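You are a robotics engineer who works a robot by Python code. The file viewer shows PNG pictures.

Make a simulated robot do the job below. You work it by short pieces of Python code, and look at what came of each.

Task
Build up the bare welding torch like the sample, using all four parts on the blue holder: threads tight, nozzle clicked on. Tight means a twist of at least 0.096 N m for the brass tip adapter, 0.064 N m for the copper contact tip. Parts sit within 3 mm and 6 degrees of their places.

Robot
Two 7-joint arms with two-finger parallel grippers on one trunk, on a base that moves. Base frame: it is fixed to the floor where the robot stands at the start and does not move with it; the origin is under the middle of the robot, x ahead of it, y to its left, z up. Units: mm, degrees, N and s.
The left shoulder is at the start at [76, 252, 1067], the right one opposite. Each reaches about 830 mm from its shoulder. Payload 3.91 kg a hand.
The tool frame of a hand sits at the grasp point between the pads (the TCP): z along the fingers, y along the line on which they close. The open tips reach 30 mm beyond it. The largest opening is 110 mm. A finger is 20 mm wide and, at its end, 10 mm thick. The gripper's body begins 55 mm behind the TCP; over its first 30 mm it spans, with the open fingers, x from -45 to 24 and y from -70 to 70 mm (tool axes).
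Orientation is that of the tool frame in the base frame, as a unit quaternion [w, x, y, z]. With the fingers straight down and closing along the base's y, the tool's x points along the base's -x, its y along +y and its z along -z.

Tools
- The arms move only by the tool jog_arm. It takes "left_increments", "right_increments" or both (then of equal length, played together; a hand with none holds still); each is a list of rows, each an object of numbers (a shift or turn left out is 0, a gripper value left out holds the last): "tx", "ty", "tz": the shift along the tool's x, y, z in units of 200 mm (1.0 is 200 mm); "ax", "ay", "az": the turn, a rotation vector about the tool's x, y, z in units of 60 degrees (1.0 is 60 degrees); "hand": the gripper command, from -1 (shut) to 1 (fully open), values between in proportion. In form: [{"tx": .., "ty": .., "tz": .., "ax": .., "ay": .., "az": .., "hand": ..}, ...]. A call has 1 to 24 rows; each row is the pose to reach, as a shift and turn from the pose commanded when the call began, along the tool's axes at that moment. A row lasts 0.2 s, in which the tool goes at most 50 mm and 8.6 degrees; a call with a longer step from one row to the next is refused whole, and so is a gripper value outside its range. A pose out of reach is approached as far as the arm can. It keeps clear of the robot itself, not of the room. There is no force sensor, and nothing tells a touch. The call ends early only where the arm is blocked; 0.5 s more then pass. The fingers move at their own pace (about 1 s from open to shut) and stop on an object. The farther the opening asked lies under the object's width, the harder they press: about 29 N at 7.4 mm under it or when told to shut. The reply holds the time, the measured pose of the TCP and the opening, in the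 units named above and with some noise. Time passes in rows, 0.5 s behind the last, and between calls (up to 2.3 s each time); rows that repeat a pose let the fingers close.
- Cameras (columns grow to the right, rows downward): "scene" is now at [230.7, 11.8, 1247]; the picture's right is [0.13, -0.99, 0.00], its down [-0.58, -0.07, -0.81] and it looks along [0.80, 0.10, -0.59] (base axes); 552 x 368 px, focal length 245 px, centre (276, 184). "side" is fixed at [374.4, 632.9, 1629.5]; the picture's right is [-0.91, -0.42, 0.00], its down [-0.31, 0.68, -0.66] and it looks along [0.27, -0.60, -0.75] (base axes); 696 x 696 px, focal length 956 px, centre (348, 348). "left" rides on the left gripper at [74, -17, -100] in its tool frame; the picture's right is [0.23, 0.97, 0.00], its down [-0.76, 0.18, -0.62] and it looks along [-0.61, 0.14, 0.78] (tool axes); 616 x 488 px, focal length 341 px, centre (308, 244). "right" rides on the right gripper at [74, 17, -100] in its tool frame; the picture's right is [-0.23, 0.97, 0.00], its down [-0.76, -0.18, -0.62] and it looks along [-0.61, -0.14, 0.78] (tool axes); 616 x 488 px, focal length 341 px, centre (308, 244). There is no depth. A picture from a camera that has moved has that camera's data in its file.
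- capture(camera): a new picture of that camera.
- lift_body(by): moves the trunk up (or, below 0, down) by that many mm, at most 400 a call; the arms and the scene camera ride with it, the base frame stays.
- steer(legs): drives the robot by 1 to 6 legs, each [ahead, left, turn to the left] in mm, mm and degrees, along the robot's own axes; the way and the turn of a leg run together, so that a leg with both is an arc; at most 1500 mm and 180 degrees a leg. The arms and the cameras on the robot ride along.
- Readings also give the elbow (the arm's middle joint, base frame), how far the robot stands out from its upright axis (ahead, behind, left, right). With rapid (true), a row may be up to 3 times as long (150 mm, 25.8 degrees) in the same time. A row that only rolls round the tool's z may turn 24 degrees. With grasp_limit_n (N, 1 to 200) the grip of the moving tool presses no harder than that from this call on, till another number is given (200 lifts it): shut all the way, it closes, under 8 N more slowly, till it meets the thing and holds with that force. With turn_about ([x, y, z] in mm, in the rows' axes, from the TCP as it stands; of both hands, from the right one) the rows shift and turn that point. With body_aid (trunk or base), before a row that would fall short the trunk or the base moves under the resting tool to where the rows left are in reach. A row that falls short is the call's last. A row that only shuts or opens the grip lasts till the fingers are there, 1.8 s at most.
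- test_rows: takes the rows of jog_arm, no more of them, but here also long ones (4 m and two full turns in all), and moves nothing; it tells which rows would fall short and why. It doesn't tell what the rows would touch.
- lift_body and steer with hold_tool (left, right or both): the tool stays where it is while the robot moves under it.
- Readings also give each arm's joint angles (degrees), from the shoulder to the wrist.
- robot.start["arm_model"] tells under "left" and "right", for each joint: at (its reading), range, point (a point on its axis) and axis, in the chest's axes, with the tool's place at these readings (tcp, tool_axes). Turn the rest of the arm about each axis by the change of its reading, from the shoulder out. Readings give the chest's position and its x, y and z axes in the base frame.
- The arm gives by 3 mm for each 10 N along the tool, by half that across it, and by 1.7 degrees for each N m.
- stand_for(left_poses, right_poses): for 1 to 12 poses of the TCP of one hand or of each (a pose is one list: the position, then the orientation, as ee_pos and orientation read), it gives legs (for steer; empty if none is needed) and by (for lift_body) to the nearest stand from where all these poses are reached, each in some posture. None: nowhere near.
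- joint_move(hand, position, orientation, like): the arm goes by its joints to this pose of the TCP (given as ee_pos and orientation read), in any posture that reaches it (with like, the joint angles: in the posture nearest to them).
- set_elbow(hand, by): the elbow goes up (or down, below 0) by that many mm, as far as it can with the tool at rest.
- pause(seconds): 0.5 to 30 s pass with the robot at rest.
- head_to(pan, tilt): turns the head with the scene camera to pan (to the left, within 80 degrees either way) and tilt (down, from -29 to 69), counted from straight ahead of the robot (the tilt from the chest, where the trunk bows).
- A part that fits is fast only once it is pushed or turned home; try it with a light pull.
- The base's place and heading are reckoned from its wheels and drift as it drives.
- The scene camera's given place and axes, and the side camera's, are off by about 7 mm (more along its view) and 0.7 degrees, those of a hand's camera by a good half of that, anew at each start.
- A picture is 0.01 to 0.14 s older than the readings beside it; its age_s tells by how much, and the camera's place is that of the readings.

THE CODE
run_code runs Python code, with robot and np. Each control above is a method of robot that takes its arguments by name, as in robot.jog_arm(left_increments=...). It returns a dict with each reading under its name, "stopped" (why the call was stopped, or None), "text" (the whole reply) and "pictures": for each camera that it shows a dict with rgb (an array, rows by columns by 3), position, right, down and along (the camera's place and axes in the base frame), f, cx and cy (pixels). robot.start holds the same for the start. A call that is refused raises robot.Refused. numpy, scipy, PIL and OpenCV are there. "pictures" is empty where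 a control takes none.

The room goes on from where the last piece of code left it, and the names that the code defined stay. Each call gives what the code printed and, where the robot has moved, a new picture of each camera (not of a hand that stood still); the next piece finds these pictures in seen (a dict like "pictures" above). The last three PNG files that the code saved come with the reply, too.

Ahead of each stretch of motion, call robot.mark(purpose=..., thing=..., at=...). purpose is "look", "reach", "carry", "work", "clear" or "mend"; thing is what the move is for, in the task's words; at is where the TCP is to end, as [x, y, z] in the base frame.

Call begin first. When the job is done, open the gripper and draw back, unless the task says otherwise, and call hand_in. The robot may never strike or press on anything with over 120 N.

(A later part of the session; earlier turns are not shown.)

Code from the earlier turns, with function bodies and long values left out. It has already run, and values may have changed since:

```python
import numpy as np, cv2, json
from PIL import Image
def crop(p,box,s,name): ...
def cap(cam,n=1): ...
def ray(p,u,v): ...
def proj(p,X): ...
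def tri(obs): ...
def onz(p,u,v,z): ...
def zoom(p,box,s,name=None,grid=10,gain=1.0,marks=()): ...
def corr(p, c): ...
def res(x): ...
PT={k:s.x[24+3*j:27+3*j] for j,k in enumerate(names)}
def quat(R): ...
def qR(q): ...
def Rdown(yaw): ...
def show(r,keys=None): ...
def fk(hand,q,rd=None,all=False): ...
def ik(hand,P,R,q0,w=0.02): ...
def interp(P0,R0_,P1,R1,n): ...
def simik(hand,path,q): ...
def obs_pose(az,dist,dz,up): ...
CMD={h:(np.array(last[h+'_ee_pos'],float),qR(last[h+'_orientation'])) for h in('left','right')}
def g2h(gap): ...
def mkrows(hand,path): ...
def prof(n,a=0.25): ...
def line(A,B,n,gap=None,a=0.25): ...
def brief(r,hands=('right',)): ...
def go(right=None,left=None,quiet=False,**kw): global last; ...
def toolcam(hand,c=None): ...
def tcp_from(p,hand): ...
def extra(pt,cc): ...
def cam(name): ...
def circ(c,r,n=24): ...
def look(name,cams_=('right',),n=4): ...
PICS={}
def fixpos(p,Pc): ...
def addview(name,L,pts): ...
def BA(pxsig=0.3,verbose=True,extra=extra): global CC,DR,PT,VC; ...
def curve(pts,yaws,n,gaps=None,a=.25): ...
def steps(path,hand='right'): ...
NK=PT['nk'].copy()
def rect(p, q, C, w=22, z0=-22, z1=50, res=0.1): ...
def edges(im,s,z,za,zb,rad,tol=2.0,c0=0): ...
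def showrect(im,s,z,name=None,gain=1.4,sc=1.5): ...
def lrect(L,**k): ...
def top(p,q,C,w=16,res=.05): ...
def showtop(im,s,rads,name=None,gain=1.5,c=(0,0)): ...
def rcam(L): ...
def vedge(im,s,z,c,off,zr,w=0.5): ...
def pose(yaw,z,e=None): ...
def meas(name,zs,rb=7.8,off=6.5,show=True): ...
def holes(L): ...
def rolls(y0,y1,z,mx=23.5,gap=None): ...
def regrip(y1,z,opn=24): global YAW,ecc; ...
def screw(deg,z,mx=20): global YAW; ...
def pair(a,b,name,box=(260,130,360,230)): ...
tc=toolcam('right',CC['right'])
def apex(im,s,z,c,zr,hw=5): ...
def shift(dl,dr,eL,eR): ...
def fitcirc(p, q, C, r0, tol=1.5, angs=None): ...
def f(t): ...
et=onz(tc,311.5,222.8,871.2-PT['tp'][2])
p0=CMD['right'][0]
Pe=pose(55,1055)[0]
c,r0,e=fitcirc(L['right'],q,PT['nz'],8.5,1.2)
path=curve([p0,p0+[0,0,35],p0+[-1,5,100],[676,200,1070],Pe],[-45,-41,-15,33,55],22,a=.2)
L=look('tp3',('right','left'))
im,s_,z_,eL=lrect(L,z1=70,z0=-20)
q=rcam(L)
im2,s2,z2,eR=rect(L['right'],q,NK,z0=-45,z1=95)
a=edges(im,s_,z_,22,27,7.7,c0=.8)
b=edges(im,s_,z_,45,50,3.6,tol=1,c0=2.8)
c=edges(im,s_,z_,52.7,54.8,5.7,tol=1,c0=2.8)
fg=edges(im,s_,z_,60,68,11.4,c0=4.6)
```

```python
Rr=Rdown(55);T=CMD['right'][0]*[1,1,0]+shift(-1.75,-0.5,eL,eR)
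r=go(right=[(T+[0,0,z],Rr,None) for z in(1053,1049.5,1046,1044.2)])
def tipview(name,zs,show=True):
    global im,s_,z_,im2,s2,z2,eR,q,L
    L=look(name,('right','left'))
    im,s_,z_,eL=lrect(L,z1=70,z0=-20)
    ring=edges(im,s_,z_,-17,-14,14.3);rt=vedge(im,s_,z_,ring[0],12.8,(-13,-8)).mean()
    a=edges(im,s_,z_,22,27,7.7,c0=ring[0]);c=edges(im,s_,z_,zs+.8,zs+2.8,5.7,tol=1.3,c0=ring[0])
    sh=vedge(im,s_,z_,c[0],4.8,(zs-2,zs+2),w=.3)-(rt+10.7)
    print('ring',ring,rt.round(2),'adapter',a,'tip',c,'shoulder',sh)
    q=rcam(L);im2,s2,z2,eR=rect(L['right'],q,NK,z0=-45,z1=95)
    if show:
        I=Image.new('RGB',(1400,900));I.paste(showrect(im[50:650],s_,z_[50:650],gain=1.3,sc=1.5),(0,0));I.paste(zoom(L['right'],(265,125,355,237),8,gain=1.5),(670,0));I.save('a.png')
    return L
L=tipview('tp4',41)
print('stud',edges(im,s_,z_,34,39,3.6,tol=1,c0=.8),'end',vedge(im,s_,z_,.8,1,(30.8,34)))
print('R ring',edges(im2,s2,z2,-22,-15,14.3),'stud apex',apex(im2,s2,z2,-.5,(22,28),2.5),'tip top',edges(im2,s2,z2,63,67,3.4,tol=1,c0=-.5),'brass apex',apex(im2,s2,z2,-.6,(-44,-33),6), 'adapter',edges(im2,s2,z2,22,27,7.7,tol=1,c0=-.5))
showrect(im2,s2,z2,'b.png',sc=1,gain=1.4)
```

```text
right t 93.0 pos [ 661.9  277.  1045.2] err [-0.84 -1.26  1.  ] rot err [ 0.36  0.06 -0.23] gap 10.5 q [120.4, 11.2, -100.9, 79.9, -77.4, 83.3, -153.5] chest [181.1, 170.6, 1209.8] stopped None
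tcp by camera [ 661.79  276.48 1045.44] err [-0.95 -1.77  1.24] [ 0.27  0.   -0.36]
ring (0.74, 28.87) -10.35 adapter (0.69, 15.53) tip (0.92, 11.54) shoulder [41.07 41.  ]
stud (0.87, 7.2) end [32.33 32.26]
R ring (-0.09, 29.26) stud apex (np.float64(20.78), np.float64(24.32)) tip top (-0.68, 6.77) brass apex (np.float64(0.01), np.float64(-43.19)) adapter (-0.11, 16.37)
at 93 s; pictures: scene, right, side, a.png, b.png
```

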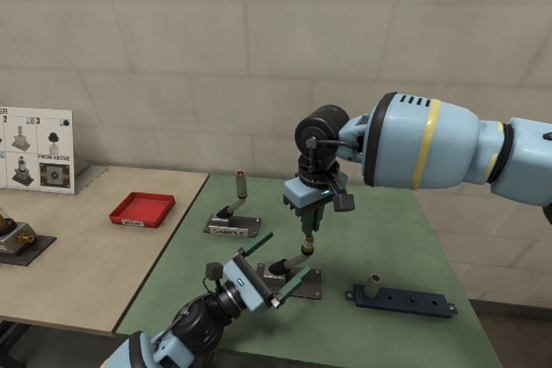

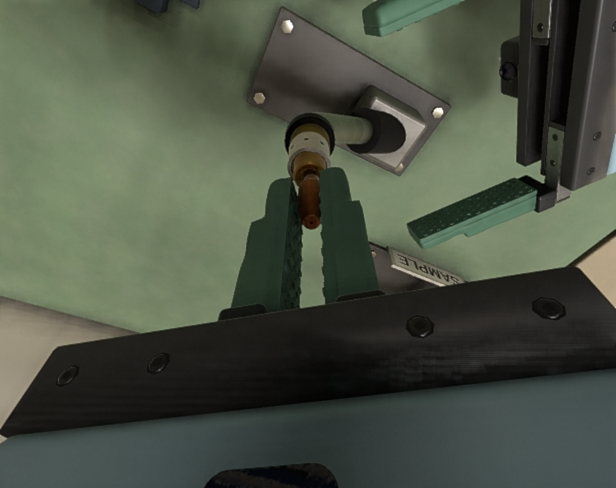

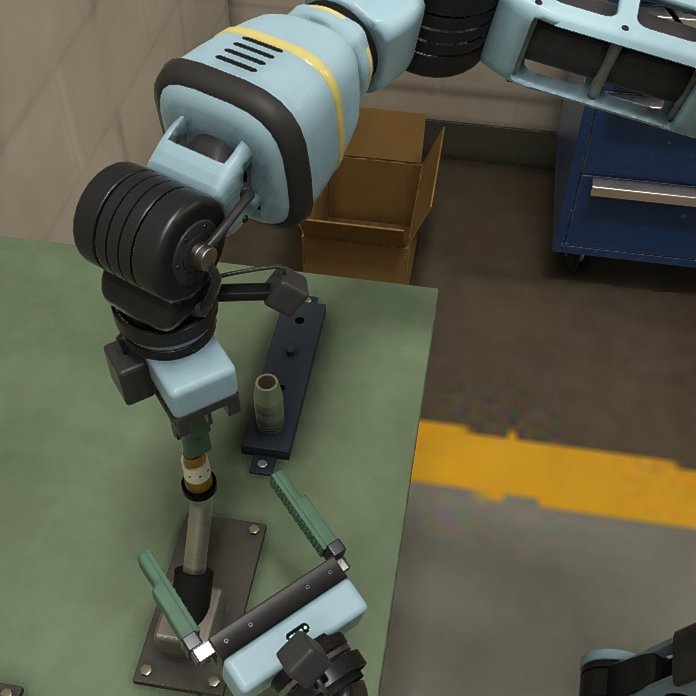

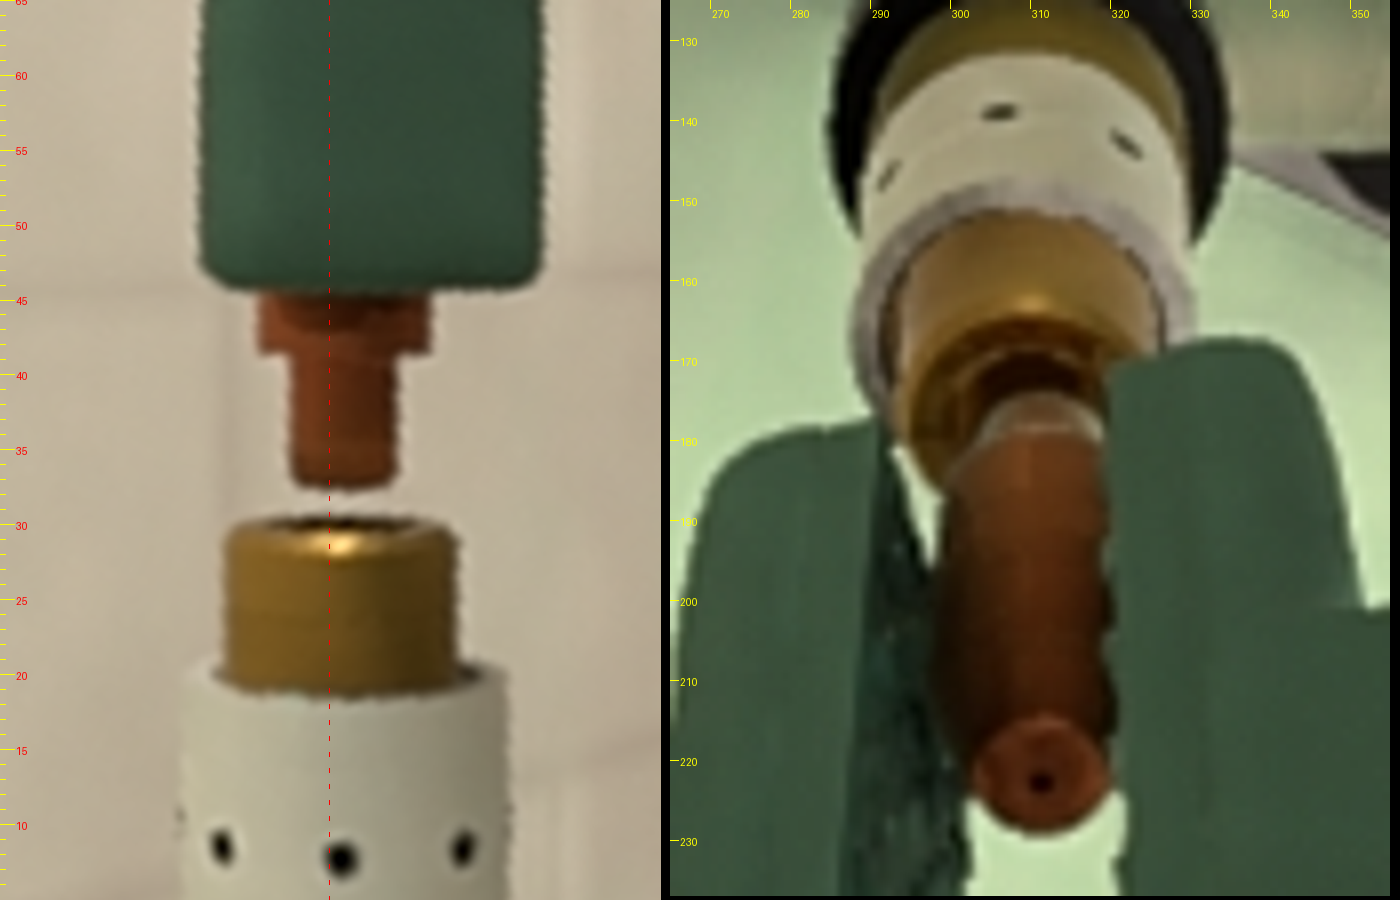

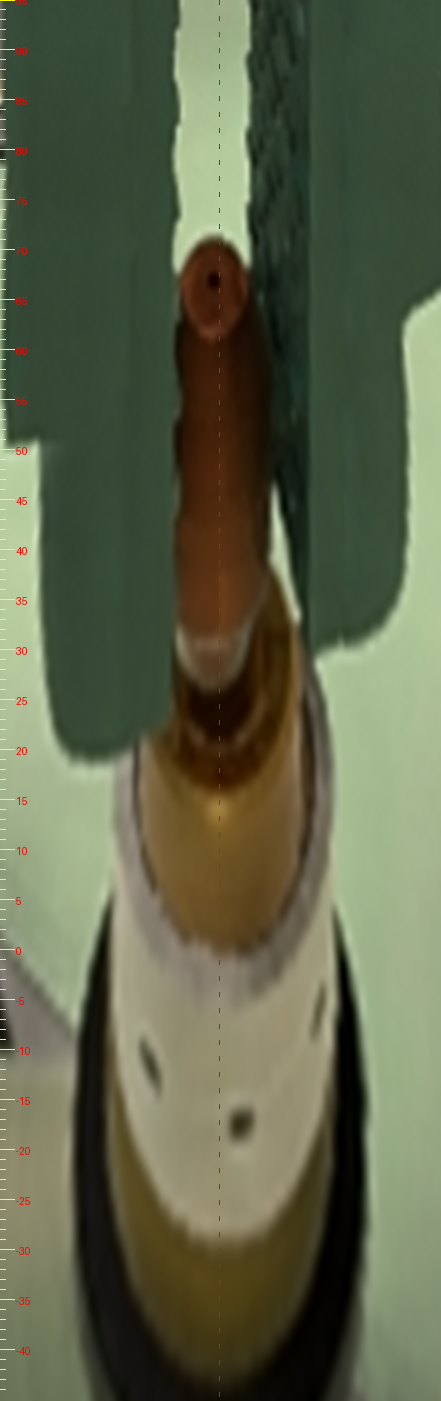

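```python
T=T+shift(-0.18,0.55,eL,eR)
r=go(right=[(T+[0,0,z],Rr,None) for z in(1043.3,1042,1040.5,1039,1037.5,1036.4,1035.6)])
L=tipview('tp5',33)
```

```text
right t 94.5 pos [ 661.7  277.7 1039.1] err [-1.61 -0.33  3.5 ] rot err [ 0.31 -0.1  -0.23] gap 10.5 q [119.8, 11.1, -101.1, 79.7, -78.0, 82.9, -153.6] chest [180.8, 170.5, 1209.9] stopped None
tcp by camera [ 662.68  276.17 1037.39] err [-0.63 -1.85  1.79] [ 0.23 -0.09 -0.29]
ring (0.49, 28.86) -10.98 adapter (0.45, 15.57) tip (0.45, 11.47) shoulder [33.625 33.695]
at 95 s; pictures: scene, right, side, a.png
```

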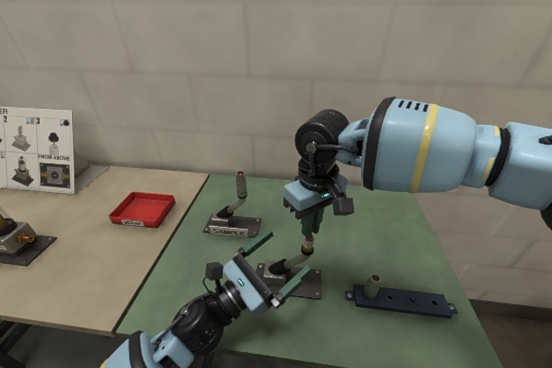

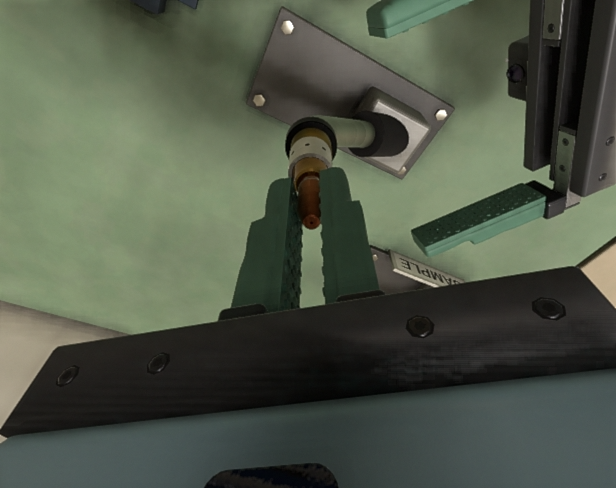

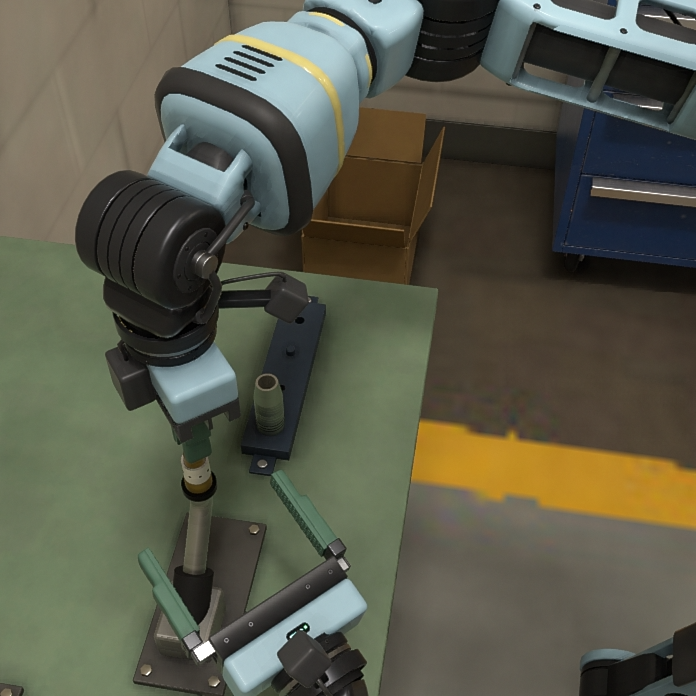

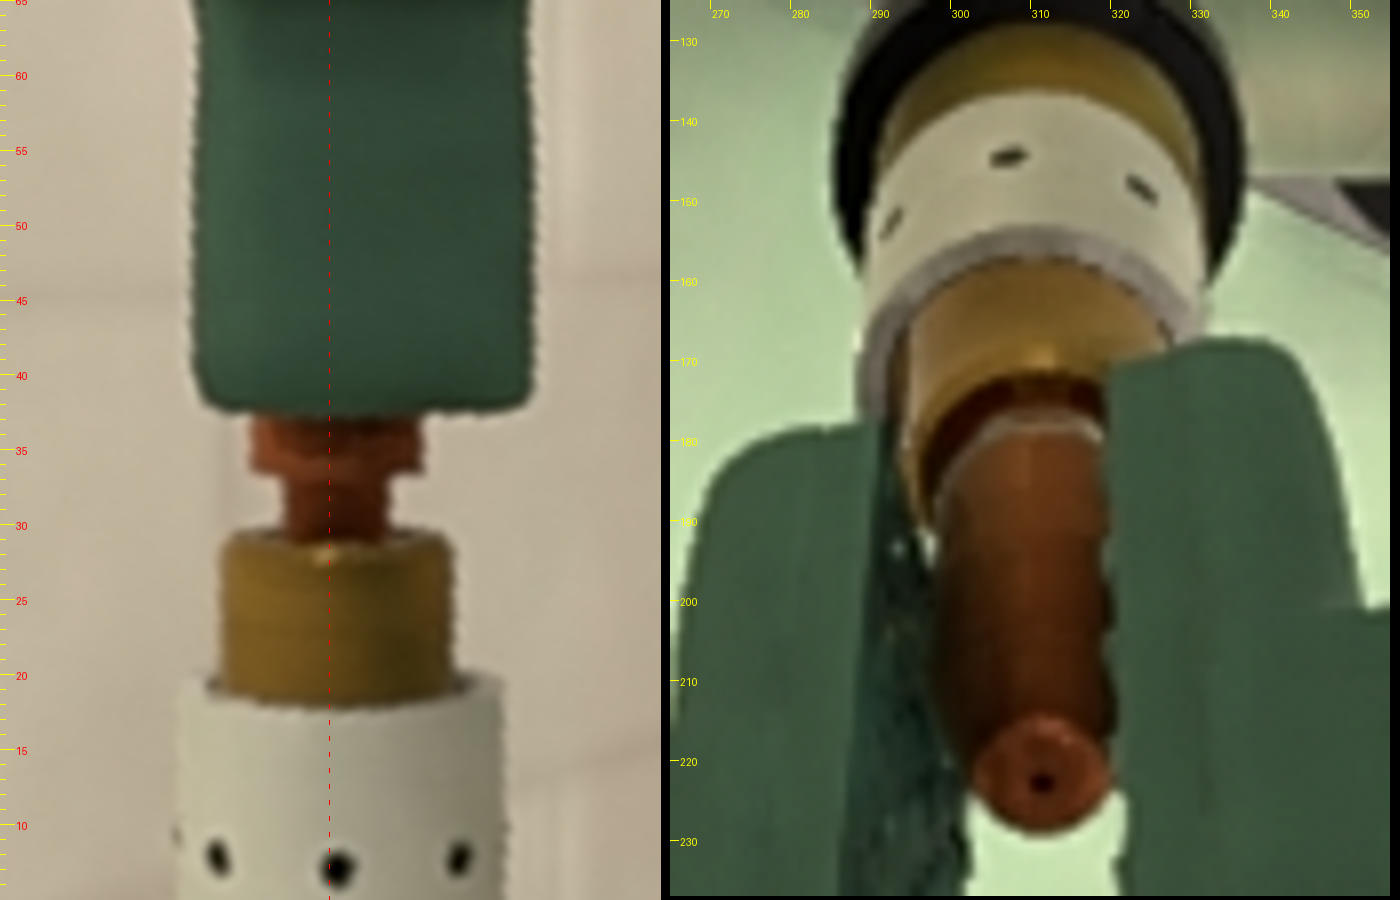

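```python
ecc=np.array([-0.95,0,0]);AX=(T+Rr@ecc)*[1,1,0];print(AX)
robot.mark(purpose='work',thing='copper contact tip',at=[float(AX[0]),float(AX[1]),1033])
st=np.r_[0,4,7,10,13,[15]*18,12.];ang=np.cumsum(st);print(len(ang),ang[-1])
rows=[dict(tz=0.4/200,az=float(a/60)) for a in ang]
try:
    r=robot.jog_arm(right_increments=rows,turn_about=[float(v) for v in ecc]);last=r
    YAW=55-ang[-1];CMD['right']=pose(YAW,1035.2);brief(r)
except robot.Refused as e: print('refused',e)
L=tipview('tp6',33)
```

```text
[663.8548516  278.80365976   0.        ]
24 316.0
right t 99.7 pos [ 662.8  276.3 1037.6] err [-1.2  -1.57  2.4 ] rot err [ 0.17 -0.15 -0.4 ] gap 10.5 q [137.9, 1.8, -130.5, 79.1, -49.2, 62.9, 152.0] chest [178.7, 170.9, 1212.3] stopped None
tcp by camera [ 662.92  276.31 1037.76] err [-1.08 -1.56  2.56] [ 0.12 -0.06 -0.45]
ring (0.49, 28.87) -11.15 adapter (0.4, 15.56) tip (0.36, 11.57) shoulder [32.64 32.59]
at 100 s; pictures: scene, right, side, a.png
```

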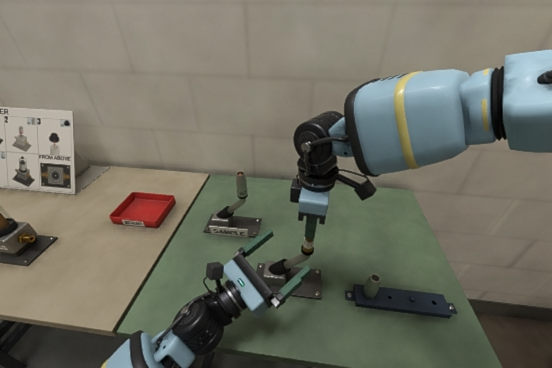

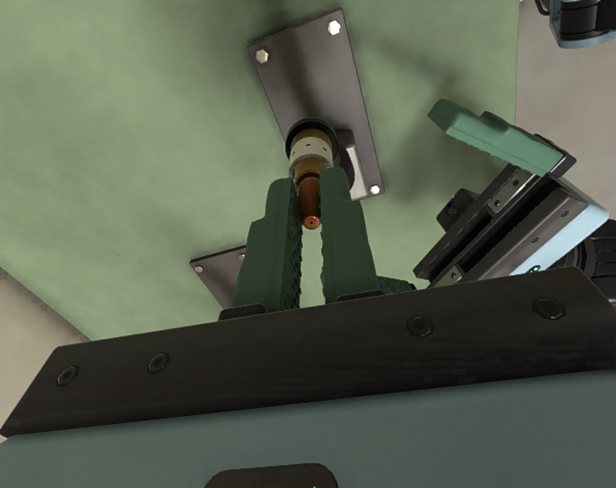

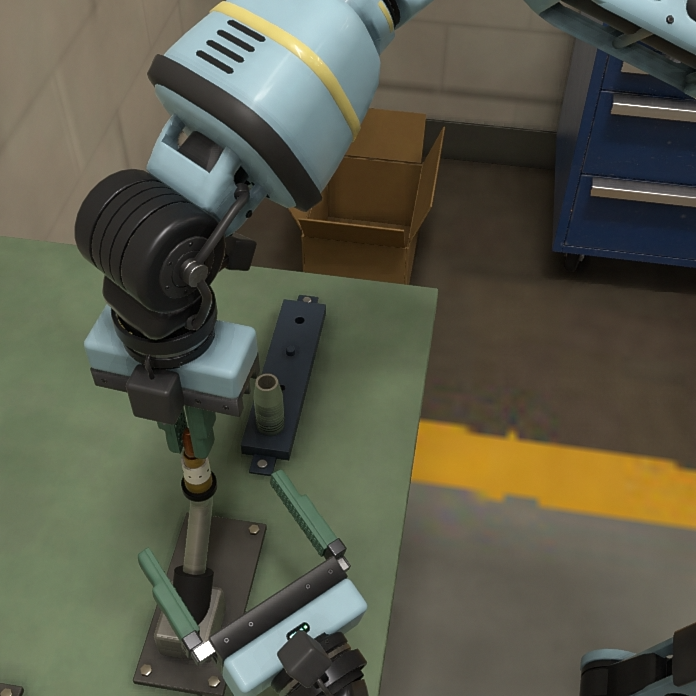

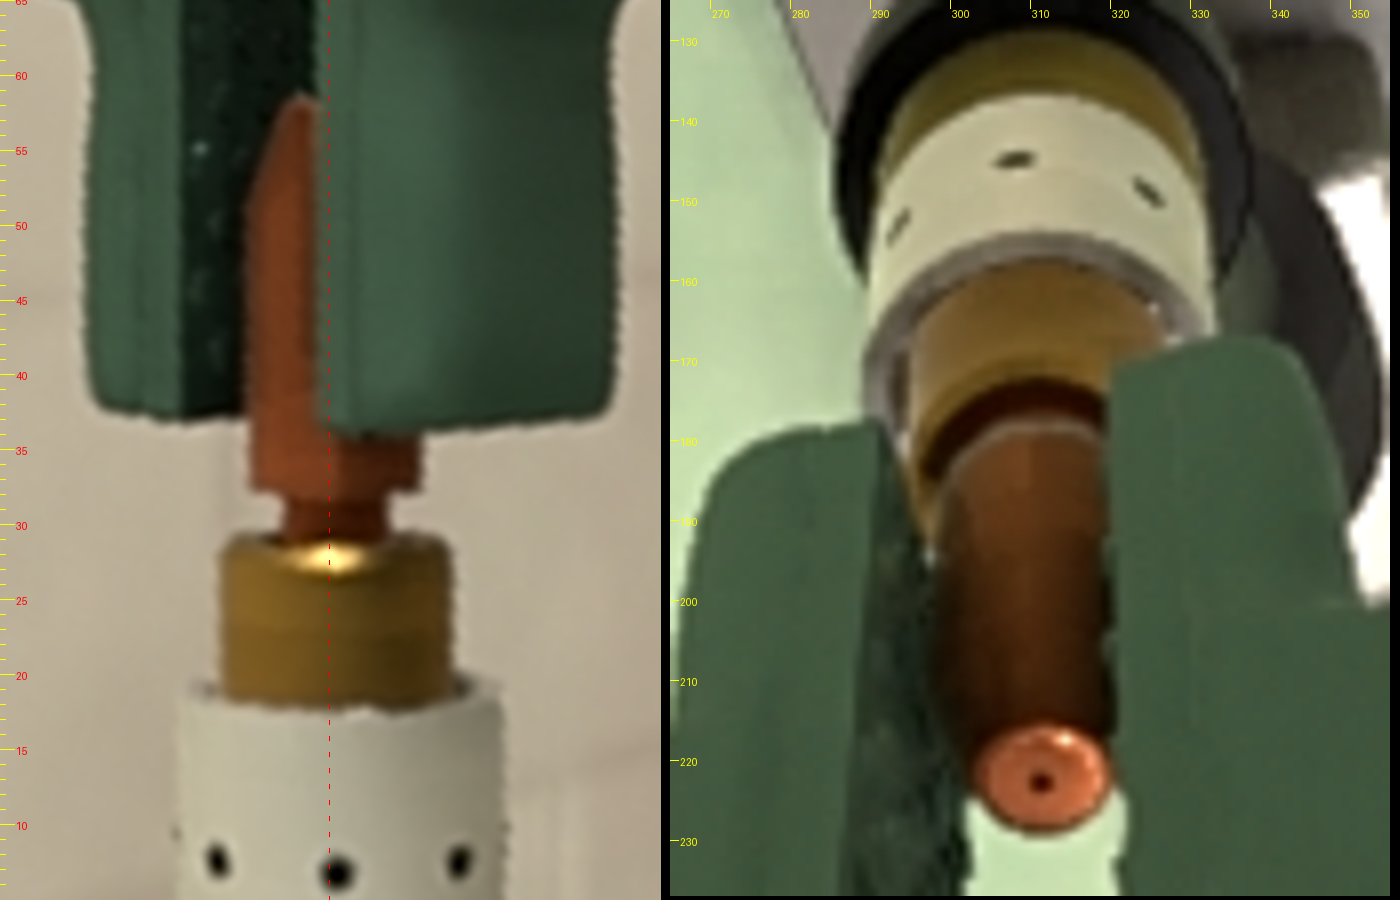

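```python
for k in range(2):
    z=1036.0-1.0*k
    r=regrip(59,z,opn=20)
    r=screw(324,z-0.6)
    L=tipview('tps%d'%k,31.6-k)
```

```text
right t 104.3 pos [ 662.7  278.3 1036. ] err [-1.15 -0.5   0.  ] rot err [ 0.2   0.11 -0.02] gap 10.6 q [118.3, 11.2, -99.3, 79.4, -79.6, 84.2, -157.7] chest [178.5, 170.3, 1209.3] stopped None
right t 108.5 pos [ 663.4  278.3 1036.4] err [-0.45 -0.5   1.  ] rot err [-0.25  0.07 -0.22] gap 10.5 q [137.7, 1.9, -129.7, 79.0, -50.2, 63.6, 156.4] chest [178.4, 169.8, 1209.2] stopped None
["right joints allow a turn about the tool's z of: [30.0, -330.0]"]
tcp by camera [ 663.32  277.94 1036.19] err [-0.53 -0.86  0.79] [-0.17 -0.06 -0.34]
ring (0.44, 28.95) -11.15 adapter (0.33, 15.58) tip (0.29, 11.53) shoulder [30.15 31.9 ]
right t 113.0 pos [ 663.3  278.8 1036.2] err [-0.55 -0.    1.2 ] rot err [-0.1  -0.06 -0.08] gap 10.5 q [117.4, 10.9, -98.8, 78.9, -80.4, 84.8, -157.7] chest [178.3, 171.5, 1211.4] stopped None
right t 117.9 pos [ 663.3  277.8 1034.4] err [-0.55 -1.    0.  ] rot err [ 0.    0.   -0.38] gap 10.5 q [136.3, 2.5, -128.6, 79.0, -51.7, 63.9, 157.1] chest [179.9, 170.3, 1213.1] stopped None
["right joints allow a turn about the tool's z of: [30.0, -330.0]"]
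tcp by camera [ 662.89  278.99 1034.02] err [-0.97  0.18 -0.38] [ 0.09 -0.02 -0.35]
ring (0.75, 28.91) -10.84 adapter (0.66, 15.57) tip (0.64, 11.56) shoulder [31.045 31.095]
at 118 s; pictures: scene, right, side, a.png
```

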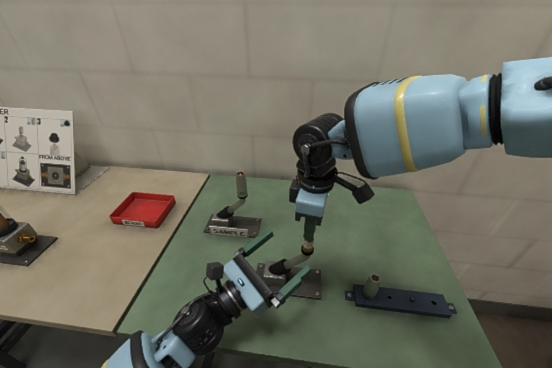

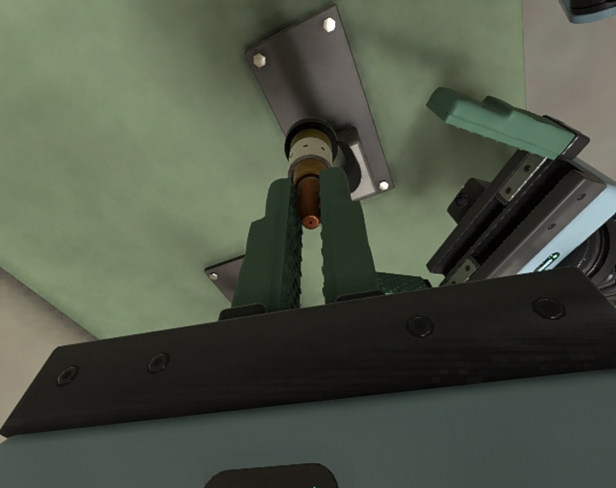

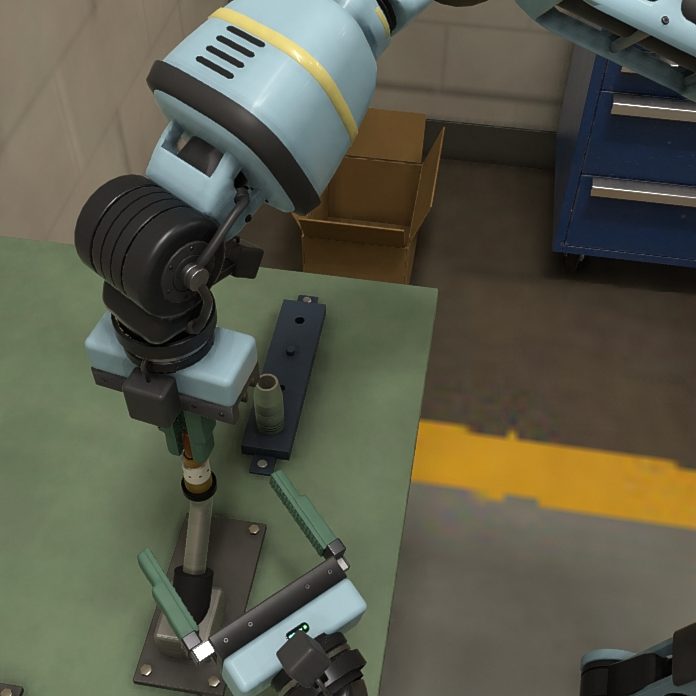

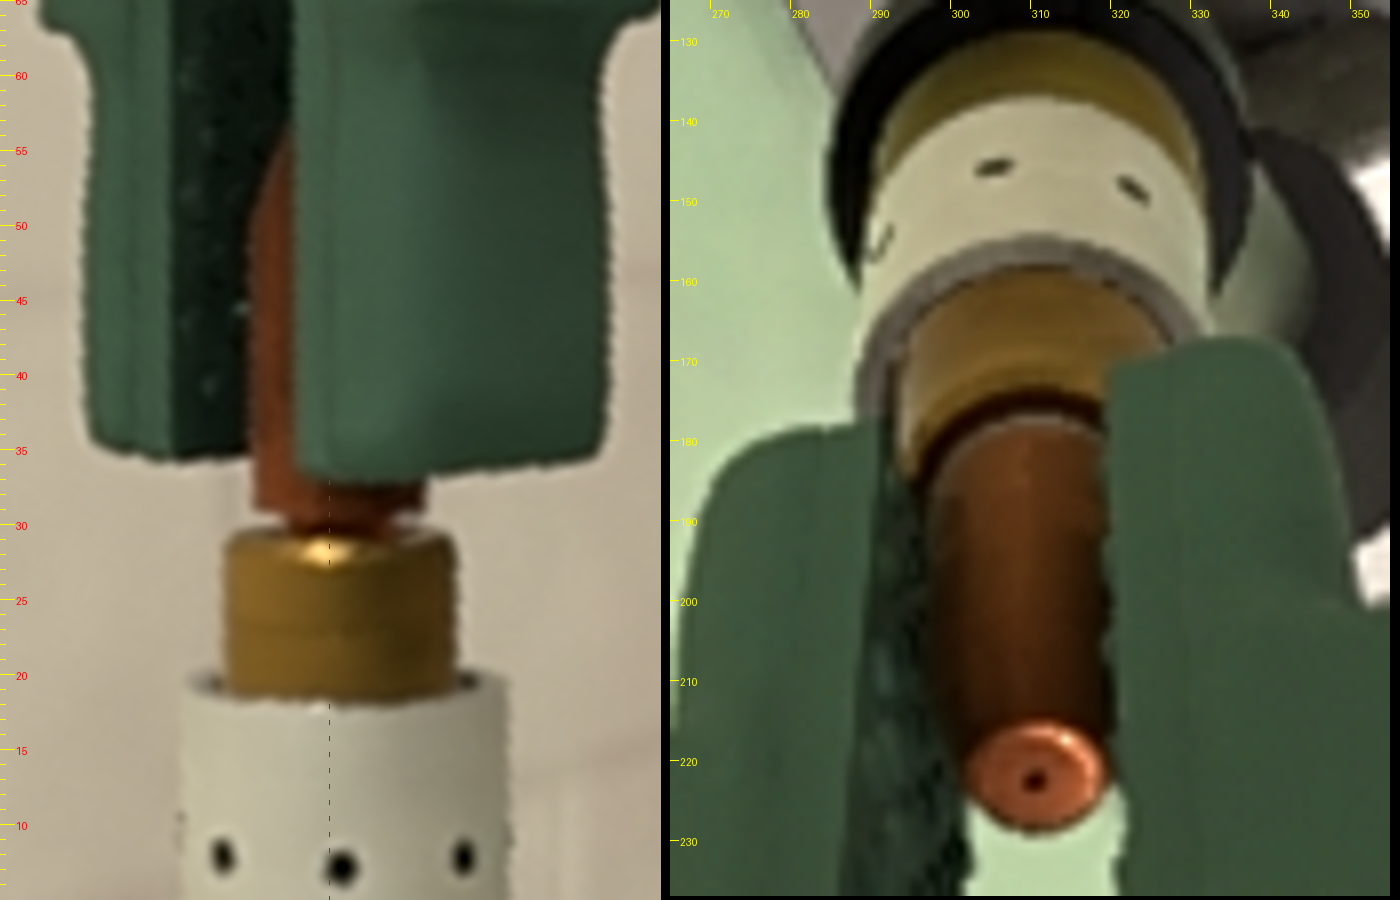

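```python
def tiptop(L):
    im,s_,z_,eL=lrect(L,z1=70,z0=-20)
    ring=edges(im,s_,z_,-17,-14,14.3);rt=vedge(im,s_,z_,ring[0],12.8,(-13,-8)).mean()
    tp=vedge(im,s_,z_,ring[0],1.0,(53,61),w=.8).mean()
    g=im.sum(-1);m=(abs(s_-ring[0])<3)[None,:]&((z_>4)&(z_<11))[:,None];w=np.clip(0.6*np.median(g[m])-g,0,None)*m;hz=(w.sum(1)*z_).sum()/w.sum()
    print('tip top',round(tp-(rt+10.7),2),'over diffuser hole',round(tp-hz,2))
r=regrip(59,1034.8,opn=20)
r=screw(324,1034.2)
L=tipview('tps2',30.5)
r=regrip(59,1034.3,opn=20)
r=screw(98,1033.8,mx=15)
L=tipview('tps3',30.3);tiptop(L)
```

```text
right t 123.0 pos [ 663.   278.2 1038. ] err [-0.85 -0.6   3.2 ] rot err [-0.2  -0.11 -0.33] gap 10.6 q [118.0, 11.0, -98.9, 79.2, -80.1, 85.0, -157.3] chest [179.0, 172.4, 1209.6] stopped None
right t 127.2 pos [ 662.8  277.  1036.6] err [-1.05 -1.8   2.4 ] rot err [-0.15 -0.17 -0.46] gap 10.5 q [136.3, 3.1, -127.5, 79.3, -52.9, 64.8, 157.9] chest [179.7, 171.4, 1210.0] stopped None
["right joints allow a turn about the tool's z of: [30.0, -330.0]"]
tcp by camera [ 662.21  277.9  1034.95] err [-1.64 -0.91  0.75] [-0.07 -0.24 -0.39]
ring (0.48, 28.84) -10.53 adapter (0.46, 15.55) tip (0.46, 11.53) shoulder [29.88 29.97]
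right t 131.7 pos [ 663.4  276.8 1035.5] err [-0.45 -2.    1.2 ] rot err [ 0.24  0.27 -0.18] gap 10.8 q [116.7, 11.3, -98.1, 79.2, -80.9, 85.0, -157.5] chest [178.5, 170.9, 1211.8] stopped None
right t 133.9 pos [ 661.4  278.1 1034.5] err [-2.45 -0.7   0.7 ] rot err [ 0.33  0.25 -0.15] gap 10.8 q [120.7, 10.6, -103.5, 79.3, -76.1, 80.9, -60.2] chest [178.4, 172.4, 1210.0] stopped None
["right joints allow a turn about the tool's z of: [250.0, -110.0]"]
tcp by camera [ 662.62  279.57 1033.64] err [-1.23  0.77 -0.16] [ 0.38  0.21 -0.12]
ring (0.62, 28.86) -10.94 adapter (0.52, 15.51) tip (0.53, 11.45) shoulder [29.635 31.665]
tip top 55.47 over diffuser hole 48.18
at 134 s; pictures: scene, right, side, a.png
```

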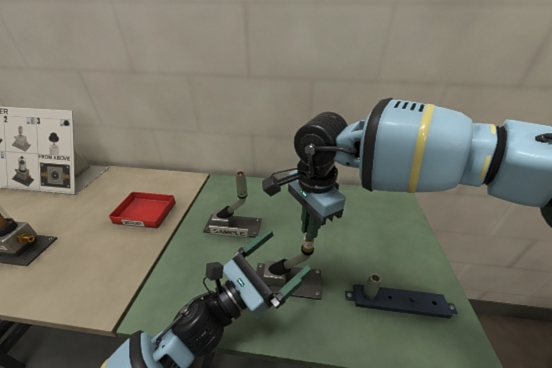

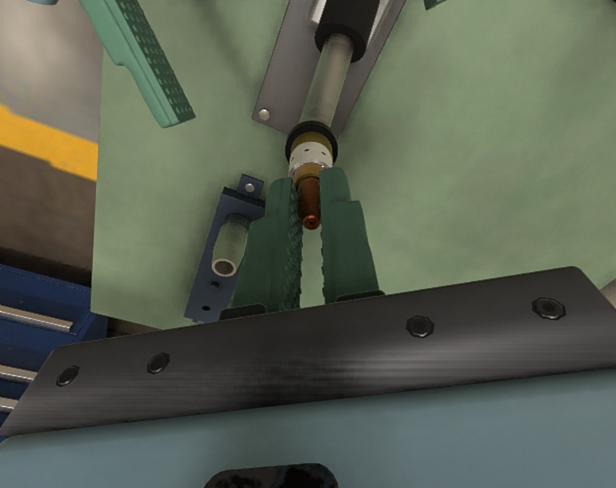

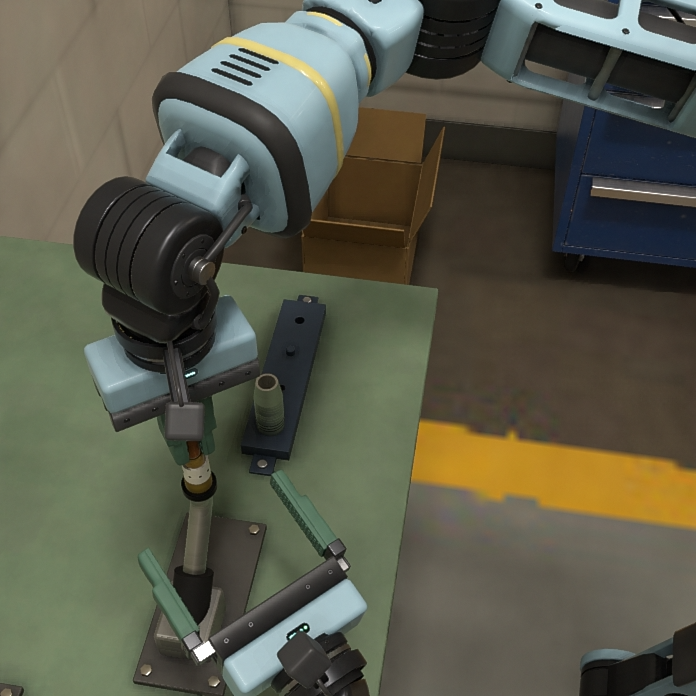

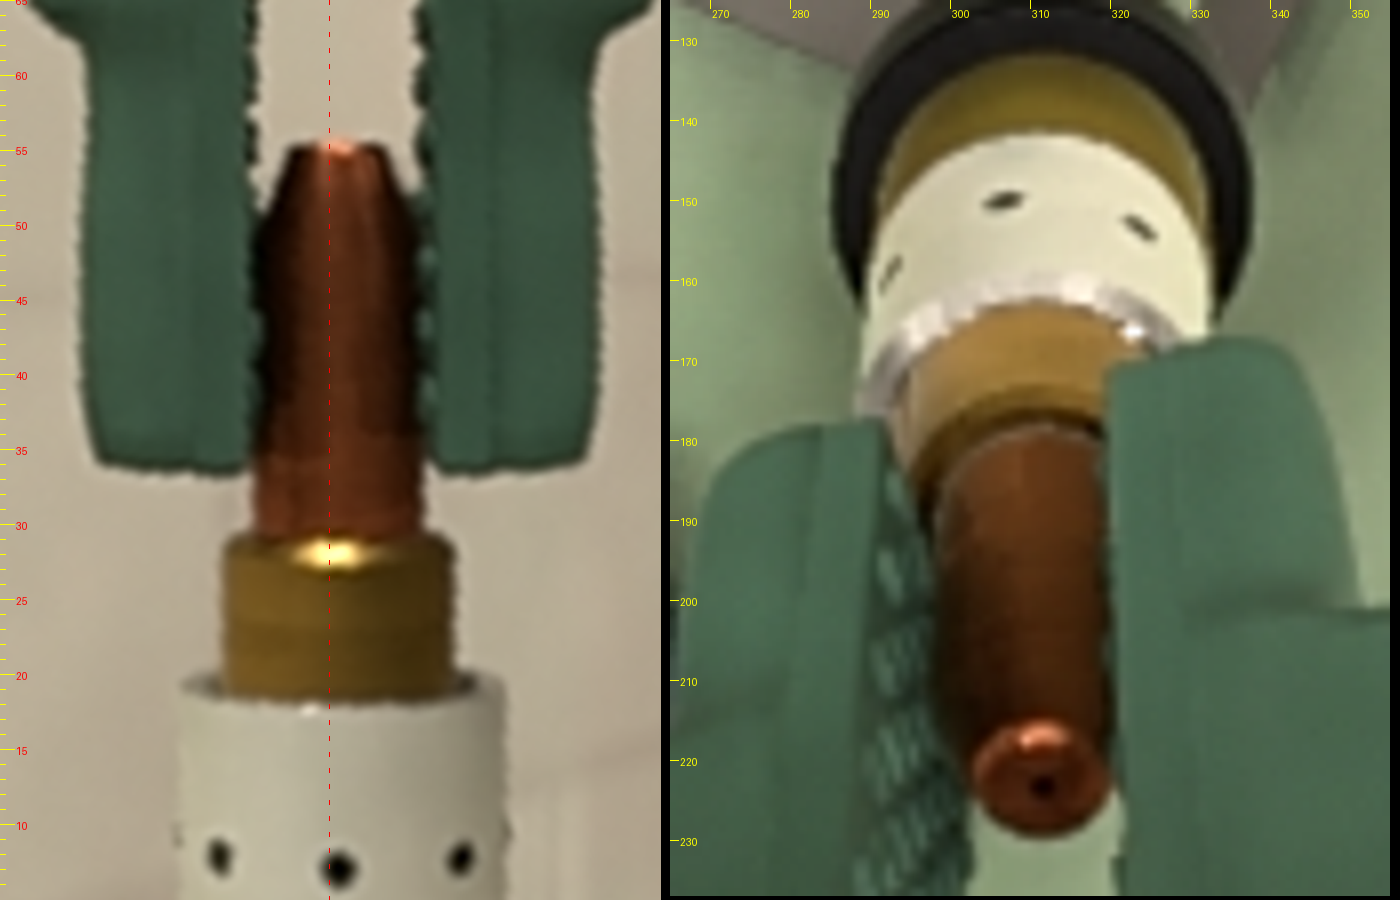

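```python
PICS['tps3']['left']=cap('left',10)
path=rolls(YAW,YAW-180,1033.8,12);YAW-=180
r=go(right=path)
L=tipview('tps4',30.3);L['left']=cap('left',10);tiptop(PICS['tps3']);tiptop(L)
def cone(L):
    im,s_,z_,eL=lrect(L,z1=70,z0=-20)
    ring=edges(im,s_,z_,-17,-14,14.3);rt=vedge(im,s_,z_,ring[0],12.8,(-13,-8)).mean()
    return 'top sides',(vedge(im,s_,z_,ring[0],2.4,(53.5,57),w=.5)-(rt+10.7)).round(2),'adtop',(vedge(im,s_,z_,ring[0],6.7,(28,31),w=.3)-(rt+10.7)).round(2),'w',[edges(im,s_,z_,z+rt+10.7-.5,z+rt+10.7+.5,3.9+(53-z)*.36,tol=.7,c0=ring[0])[1] for z in(52.5,53.5,54.3)]
print(cone(PICS['tps3']));print(cone(L))
I=Image.new('RGB',(1400,1000))
for i,n in enumerate(('tps3','tps4')):
    a,sa,za,_=lrect(PICS[n],w=14,z1=58,z0=18);I.paste(showrect(a,sa,za,sc=2.5,gain=1.6),(700*i,0))
I.save('b.png')
```

```text
right t 137.8 pos [ 663.7  277.7 1034.9] err [-0.15 -1.1   1.1 ] rot err [ 0.03 -0.25  0.1 ] gap 10.8 q [131.9, 6.0, -120.6, 79.2, -60.6, 69.2, 114.8] chest [178.6, 171.9, 1210.1] stopped None
tcp by camera [ 663.62  277.71 1034.6 ] err [-0.23 -1.09  0.8 ] [-0.02 -0.22  0.05]
ring (0.7, 28.91) -10.92 adapter (0.64, 15.57) tip (0.64, 11.48) shoulder [29.715 29.735]
tip top 55.46 over diffuser hole 48.19
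tip top 55.42 over diffuser hole 48.09
('top sides', array([55.6 , 55.68]), 'adtop', array([29.78, 29.67]), 'w', [8.47, 7.84, 7.29])
('top sides', array([55.6 , 55.66]), 'adtop', array([29.78, 29.88]), 'w', [8.58, 7.99, 7.45])
at 138 s; pictures: scene, right, side, a.png, b.png
```

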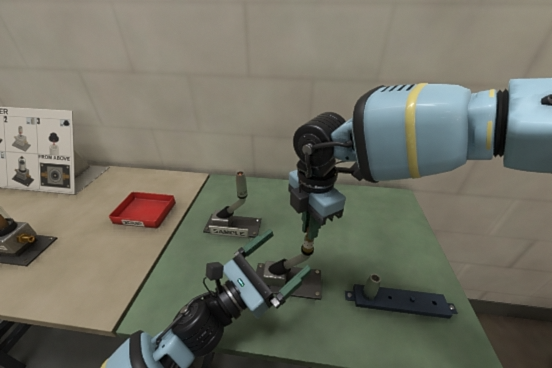

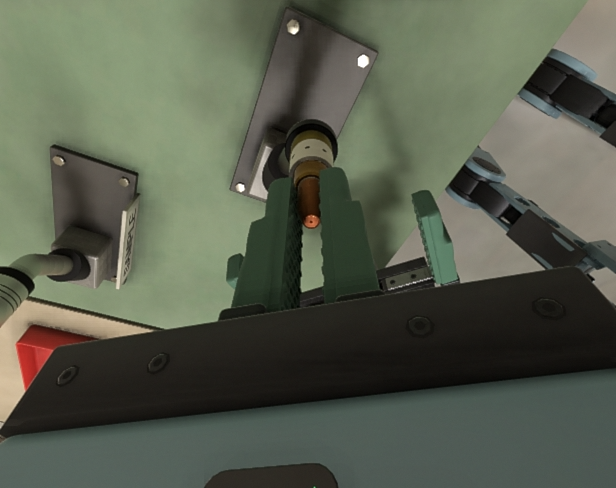

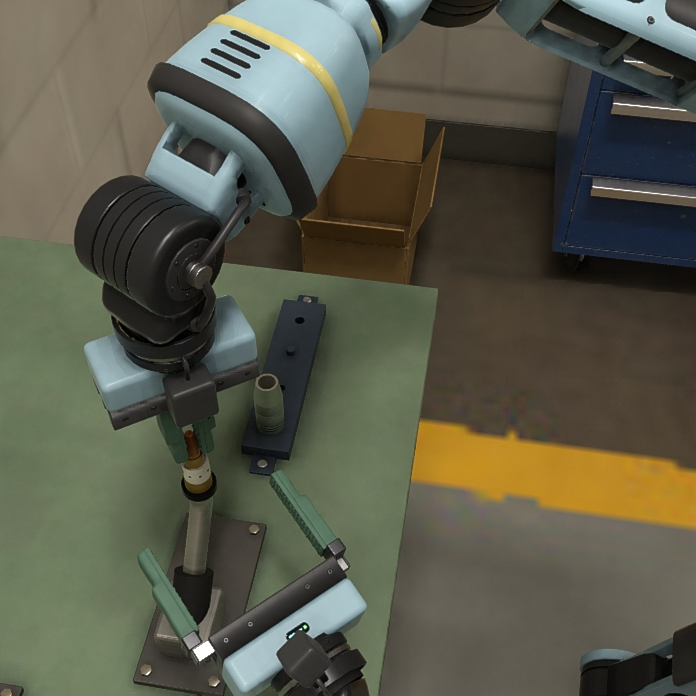

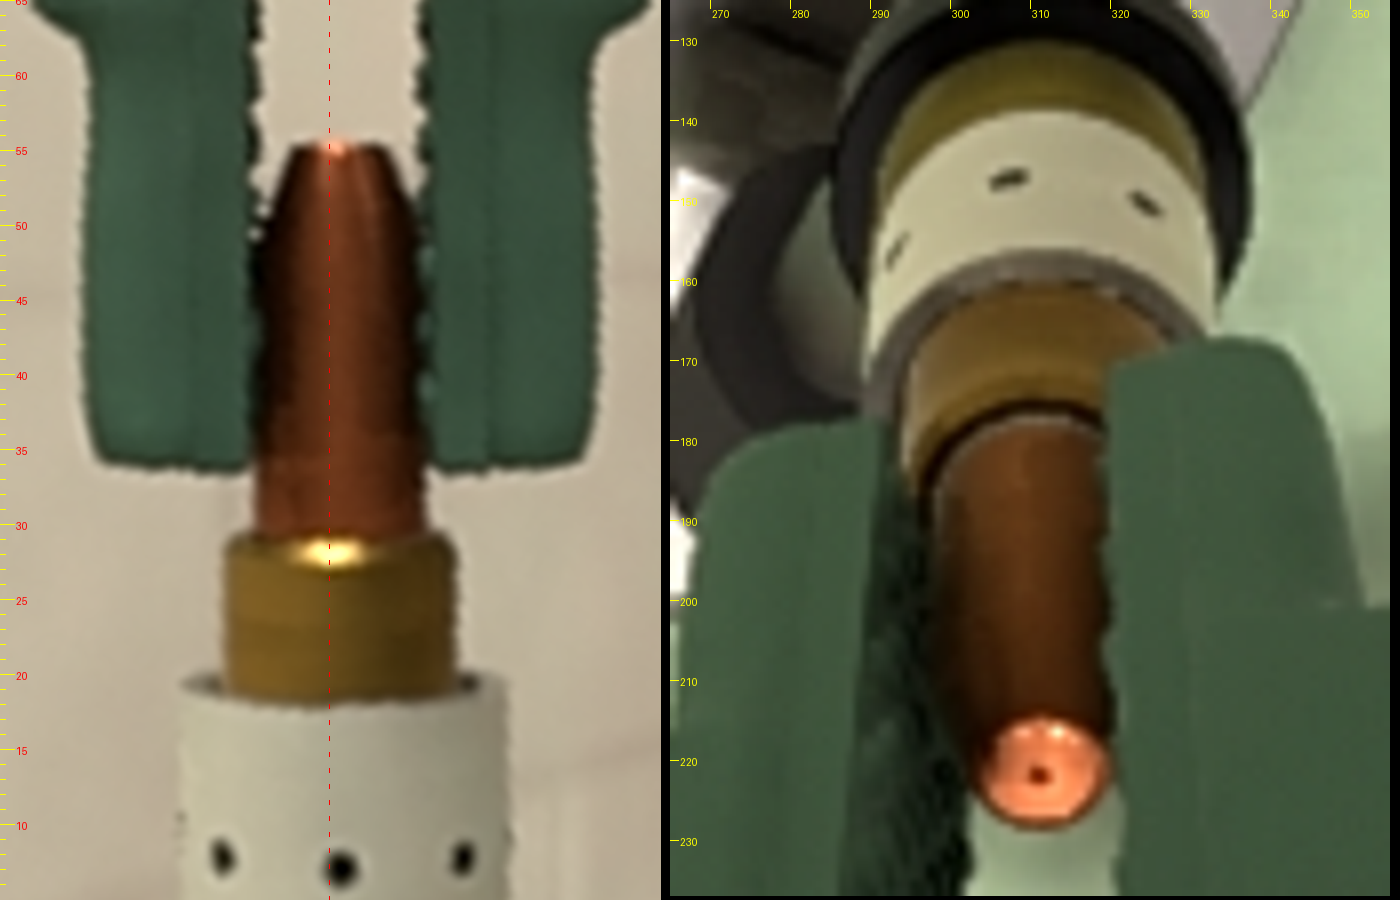

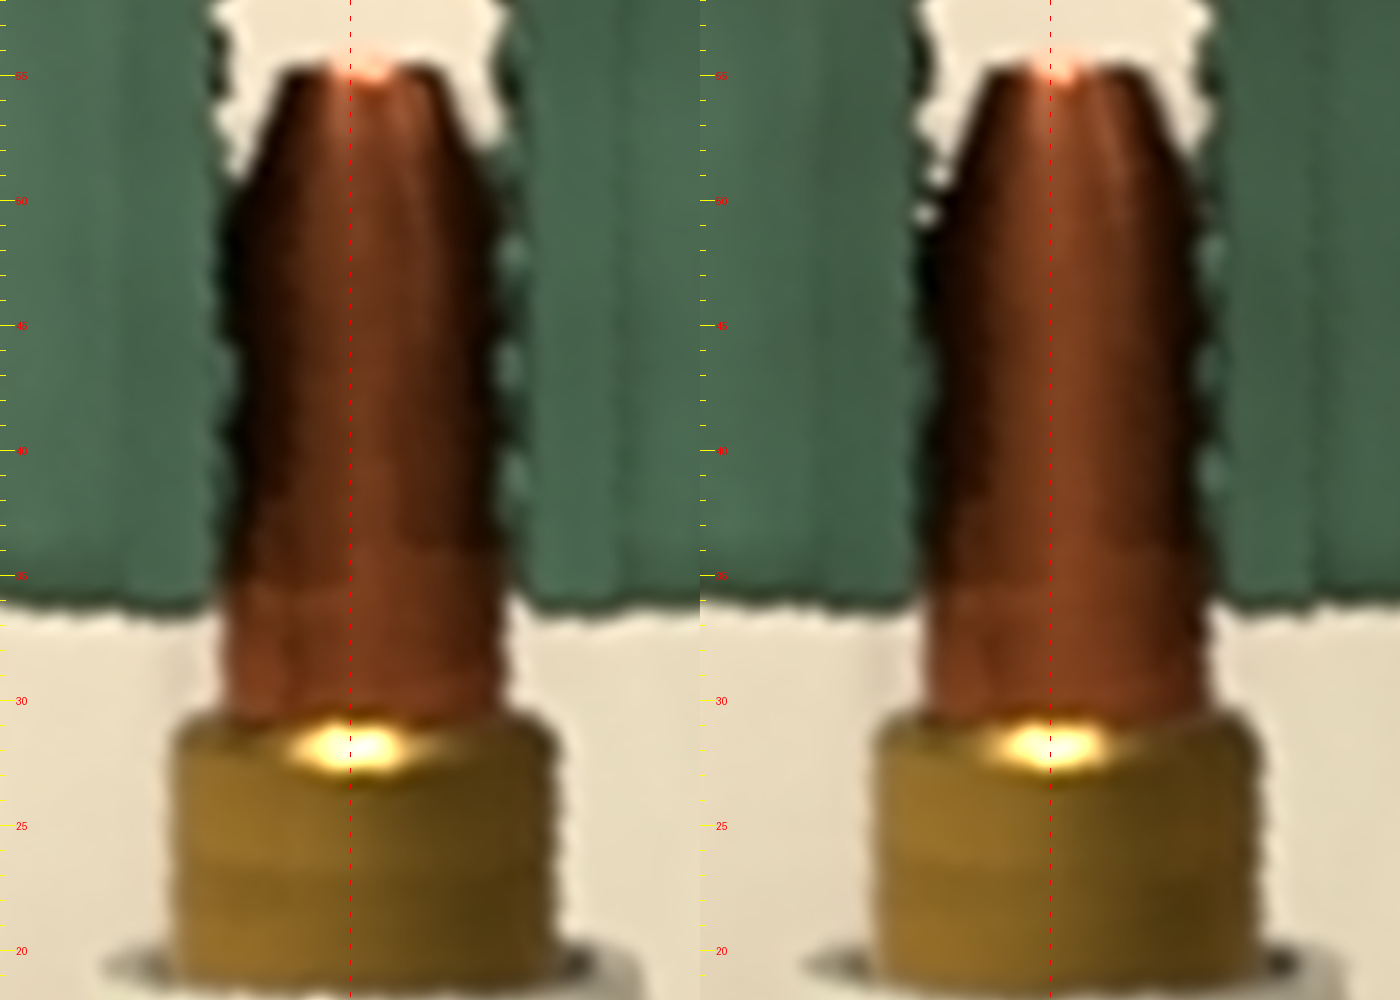

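```python
p0=CMD['right'][0];Rr=CMD['right'][1];NZ=PT['nz']
robot.mark(purpose='clear',thing='copper contact tip',at=[663.8,278.8,1068])
r=go(right=[(p0,Rr,30),(p0+[0,0,8],Rdown(YAW+1),46),(p0+[0,0,23],Rdown(YAW+4),None),(p0+[0,0,35],Rdown(YAW+8),None)],quiet=True);YAW+=8
p0=CMD['right'][0]
path=curve([p0,[668,240,1066],[682,140,990],[NZ[0],NZ[1],940]],[YAW,YAW+10,-170,-165],13,a=.25);YAW=-165
print(steps(path))
robot.mark(purpose='reach',thing='nozzle',at=[float(NZ[0]),float(NZ[1]),889])
r=go(right=path)
L=look('nz1',('right','left'))
q=rcam(L);c,r0,e=fitcirc(L['right'],q,NZ,8.6,1.2);print(c.round(2),r0,e)
t_,ts=top(L['right'],q,c);showtop(t_,ts,[r0],'a.png',gain=1.2)
im,s_,z_,eL=lrect(L,z1=70,z0=-20);showrect(im,s_,z_,'b.png',gain=1.3,sc=1.2)
```

```text
(np.float64(27.3), np.float64(6.9))
right t 143.0 pos [684.2 122.8 941.3] err [ 0.32 -0.98  1.3 ] rot err [-0.13  0.1  -0.18] gap 45.4 q [124.2, 29.6, -124.4, 96.7, -78.5, 62.7, 59.6] chest [179.3, 171.0, 1211.8] stopped None
tcp by camera [682.7  123.03 940.99] err [-1.18 -0.75  0.99] [-0.12  0.06 -0.2 ]
[683.86 123.55 904.14] 8.59005501031432 0.04010634007860858
at 143 s; pictures: scene, right, side, a.png, b.png
```

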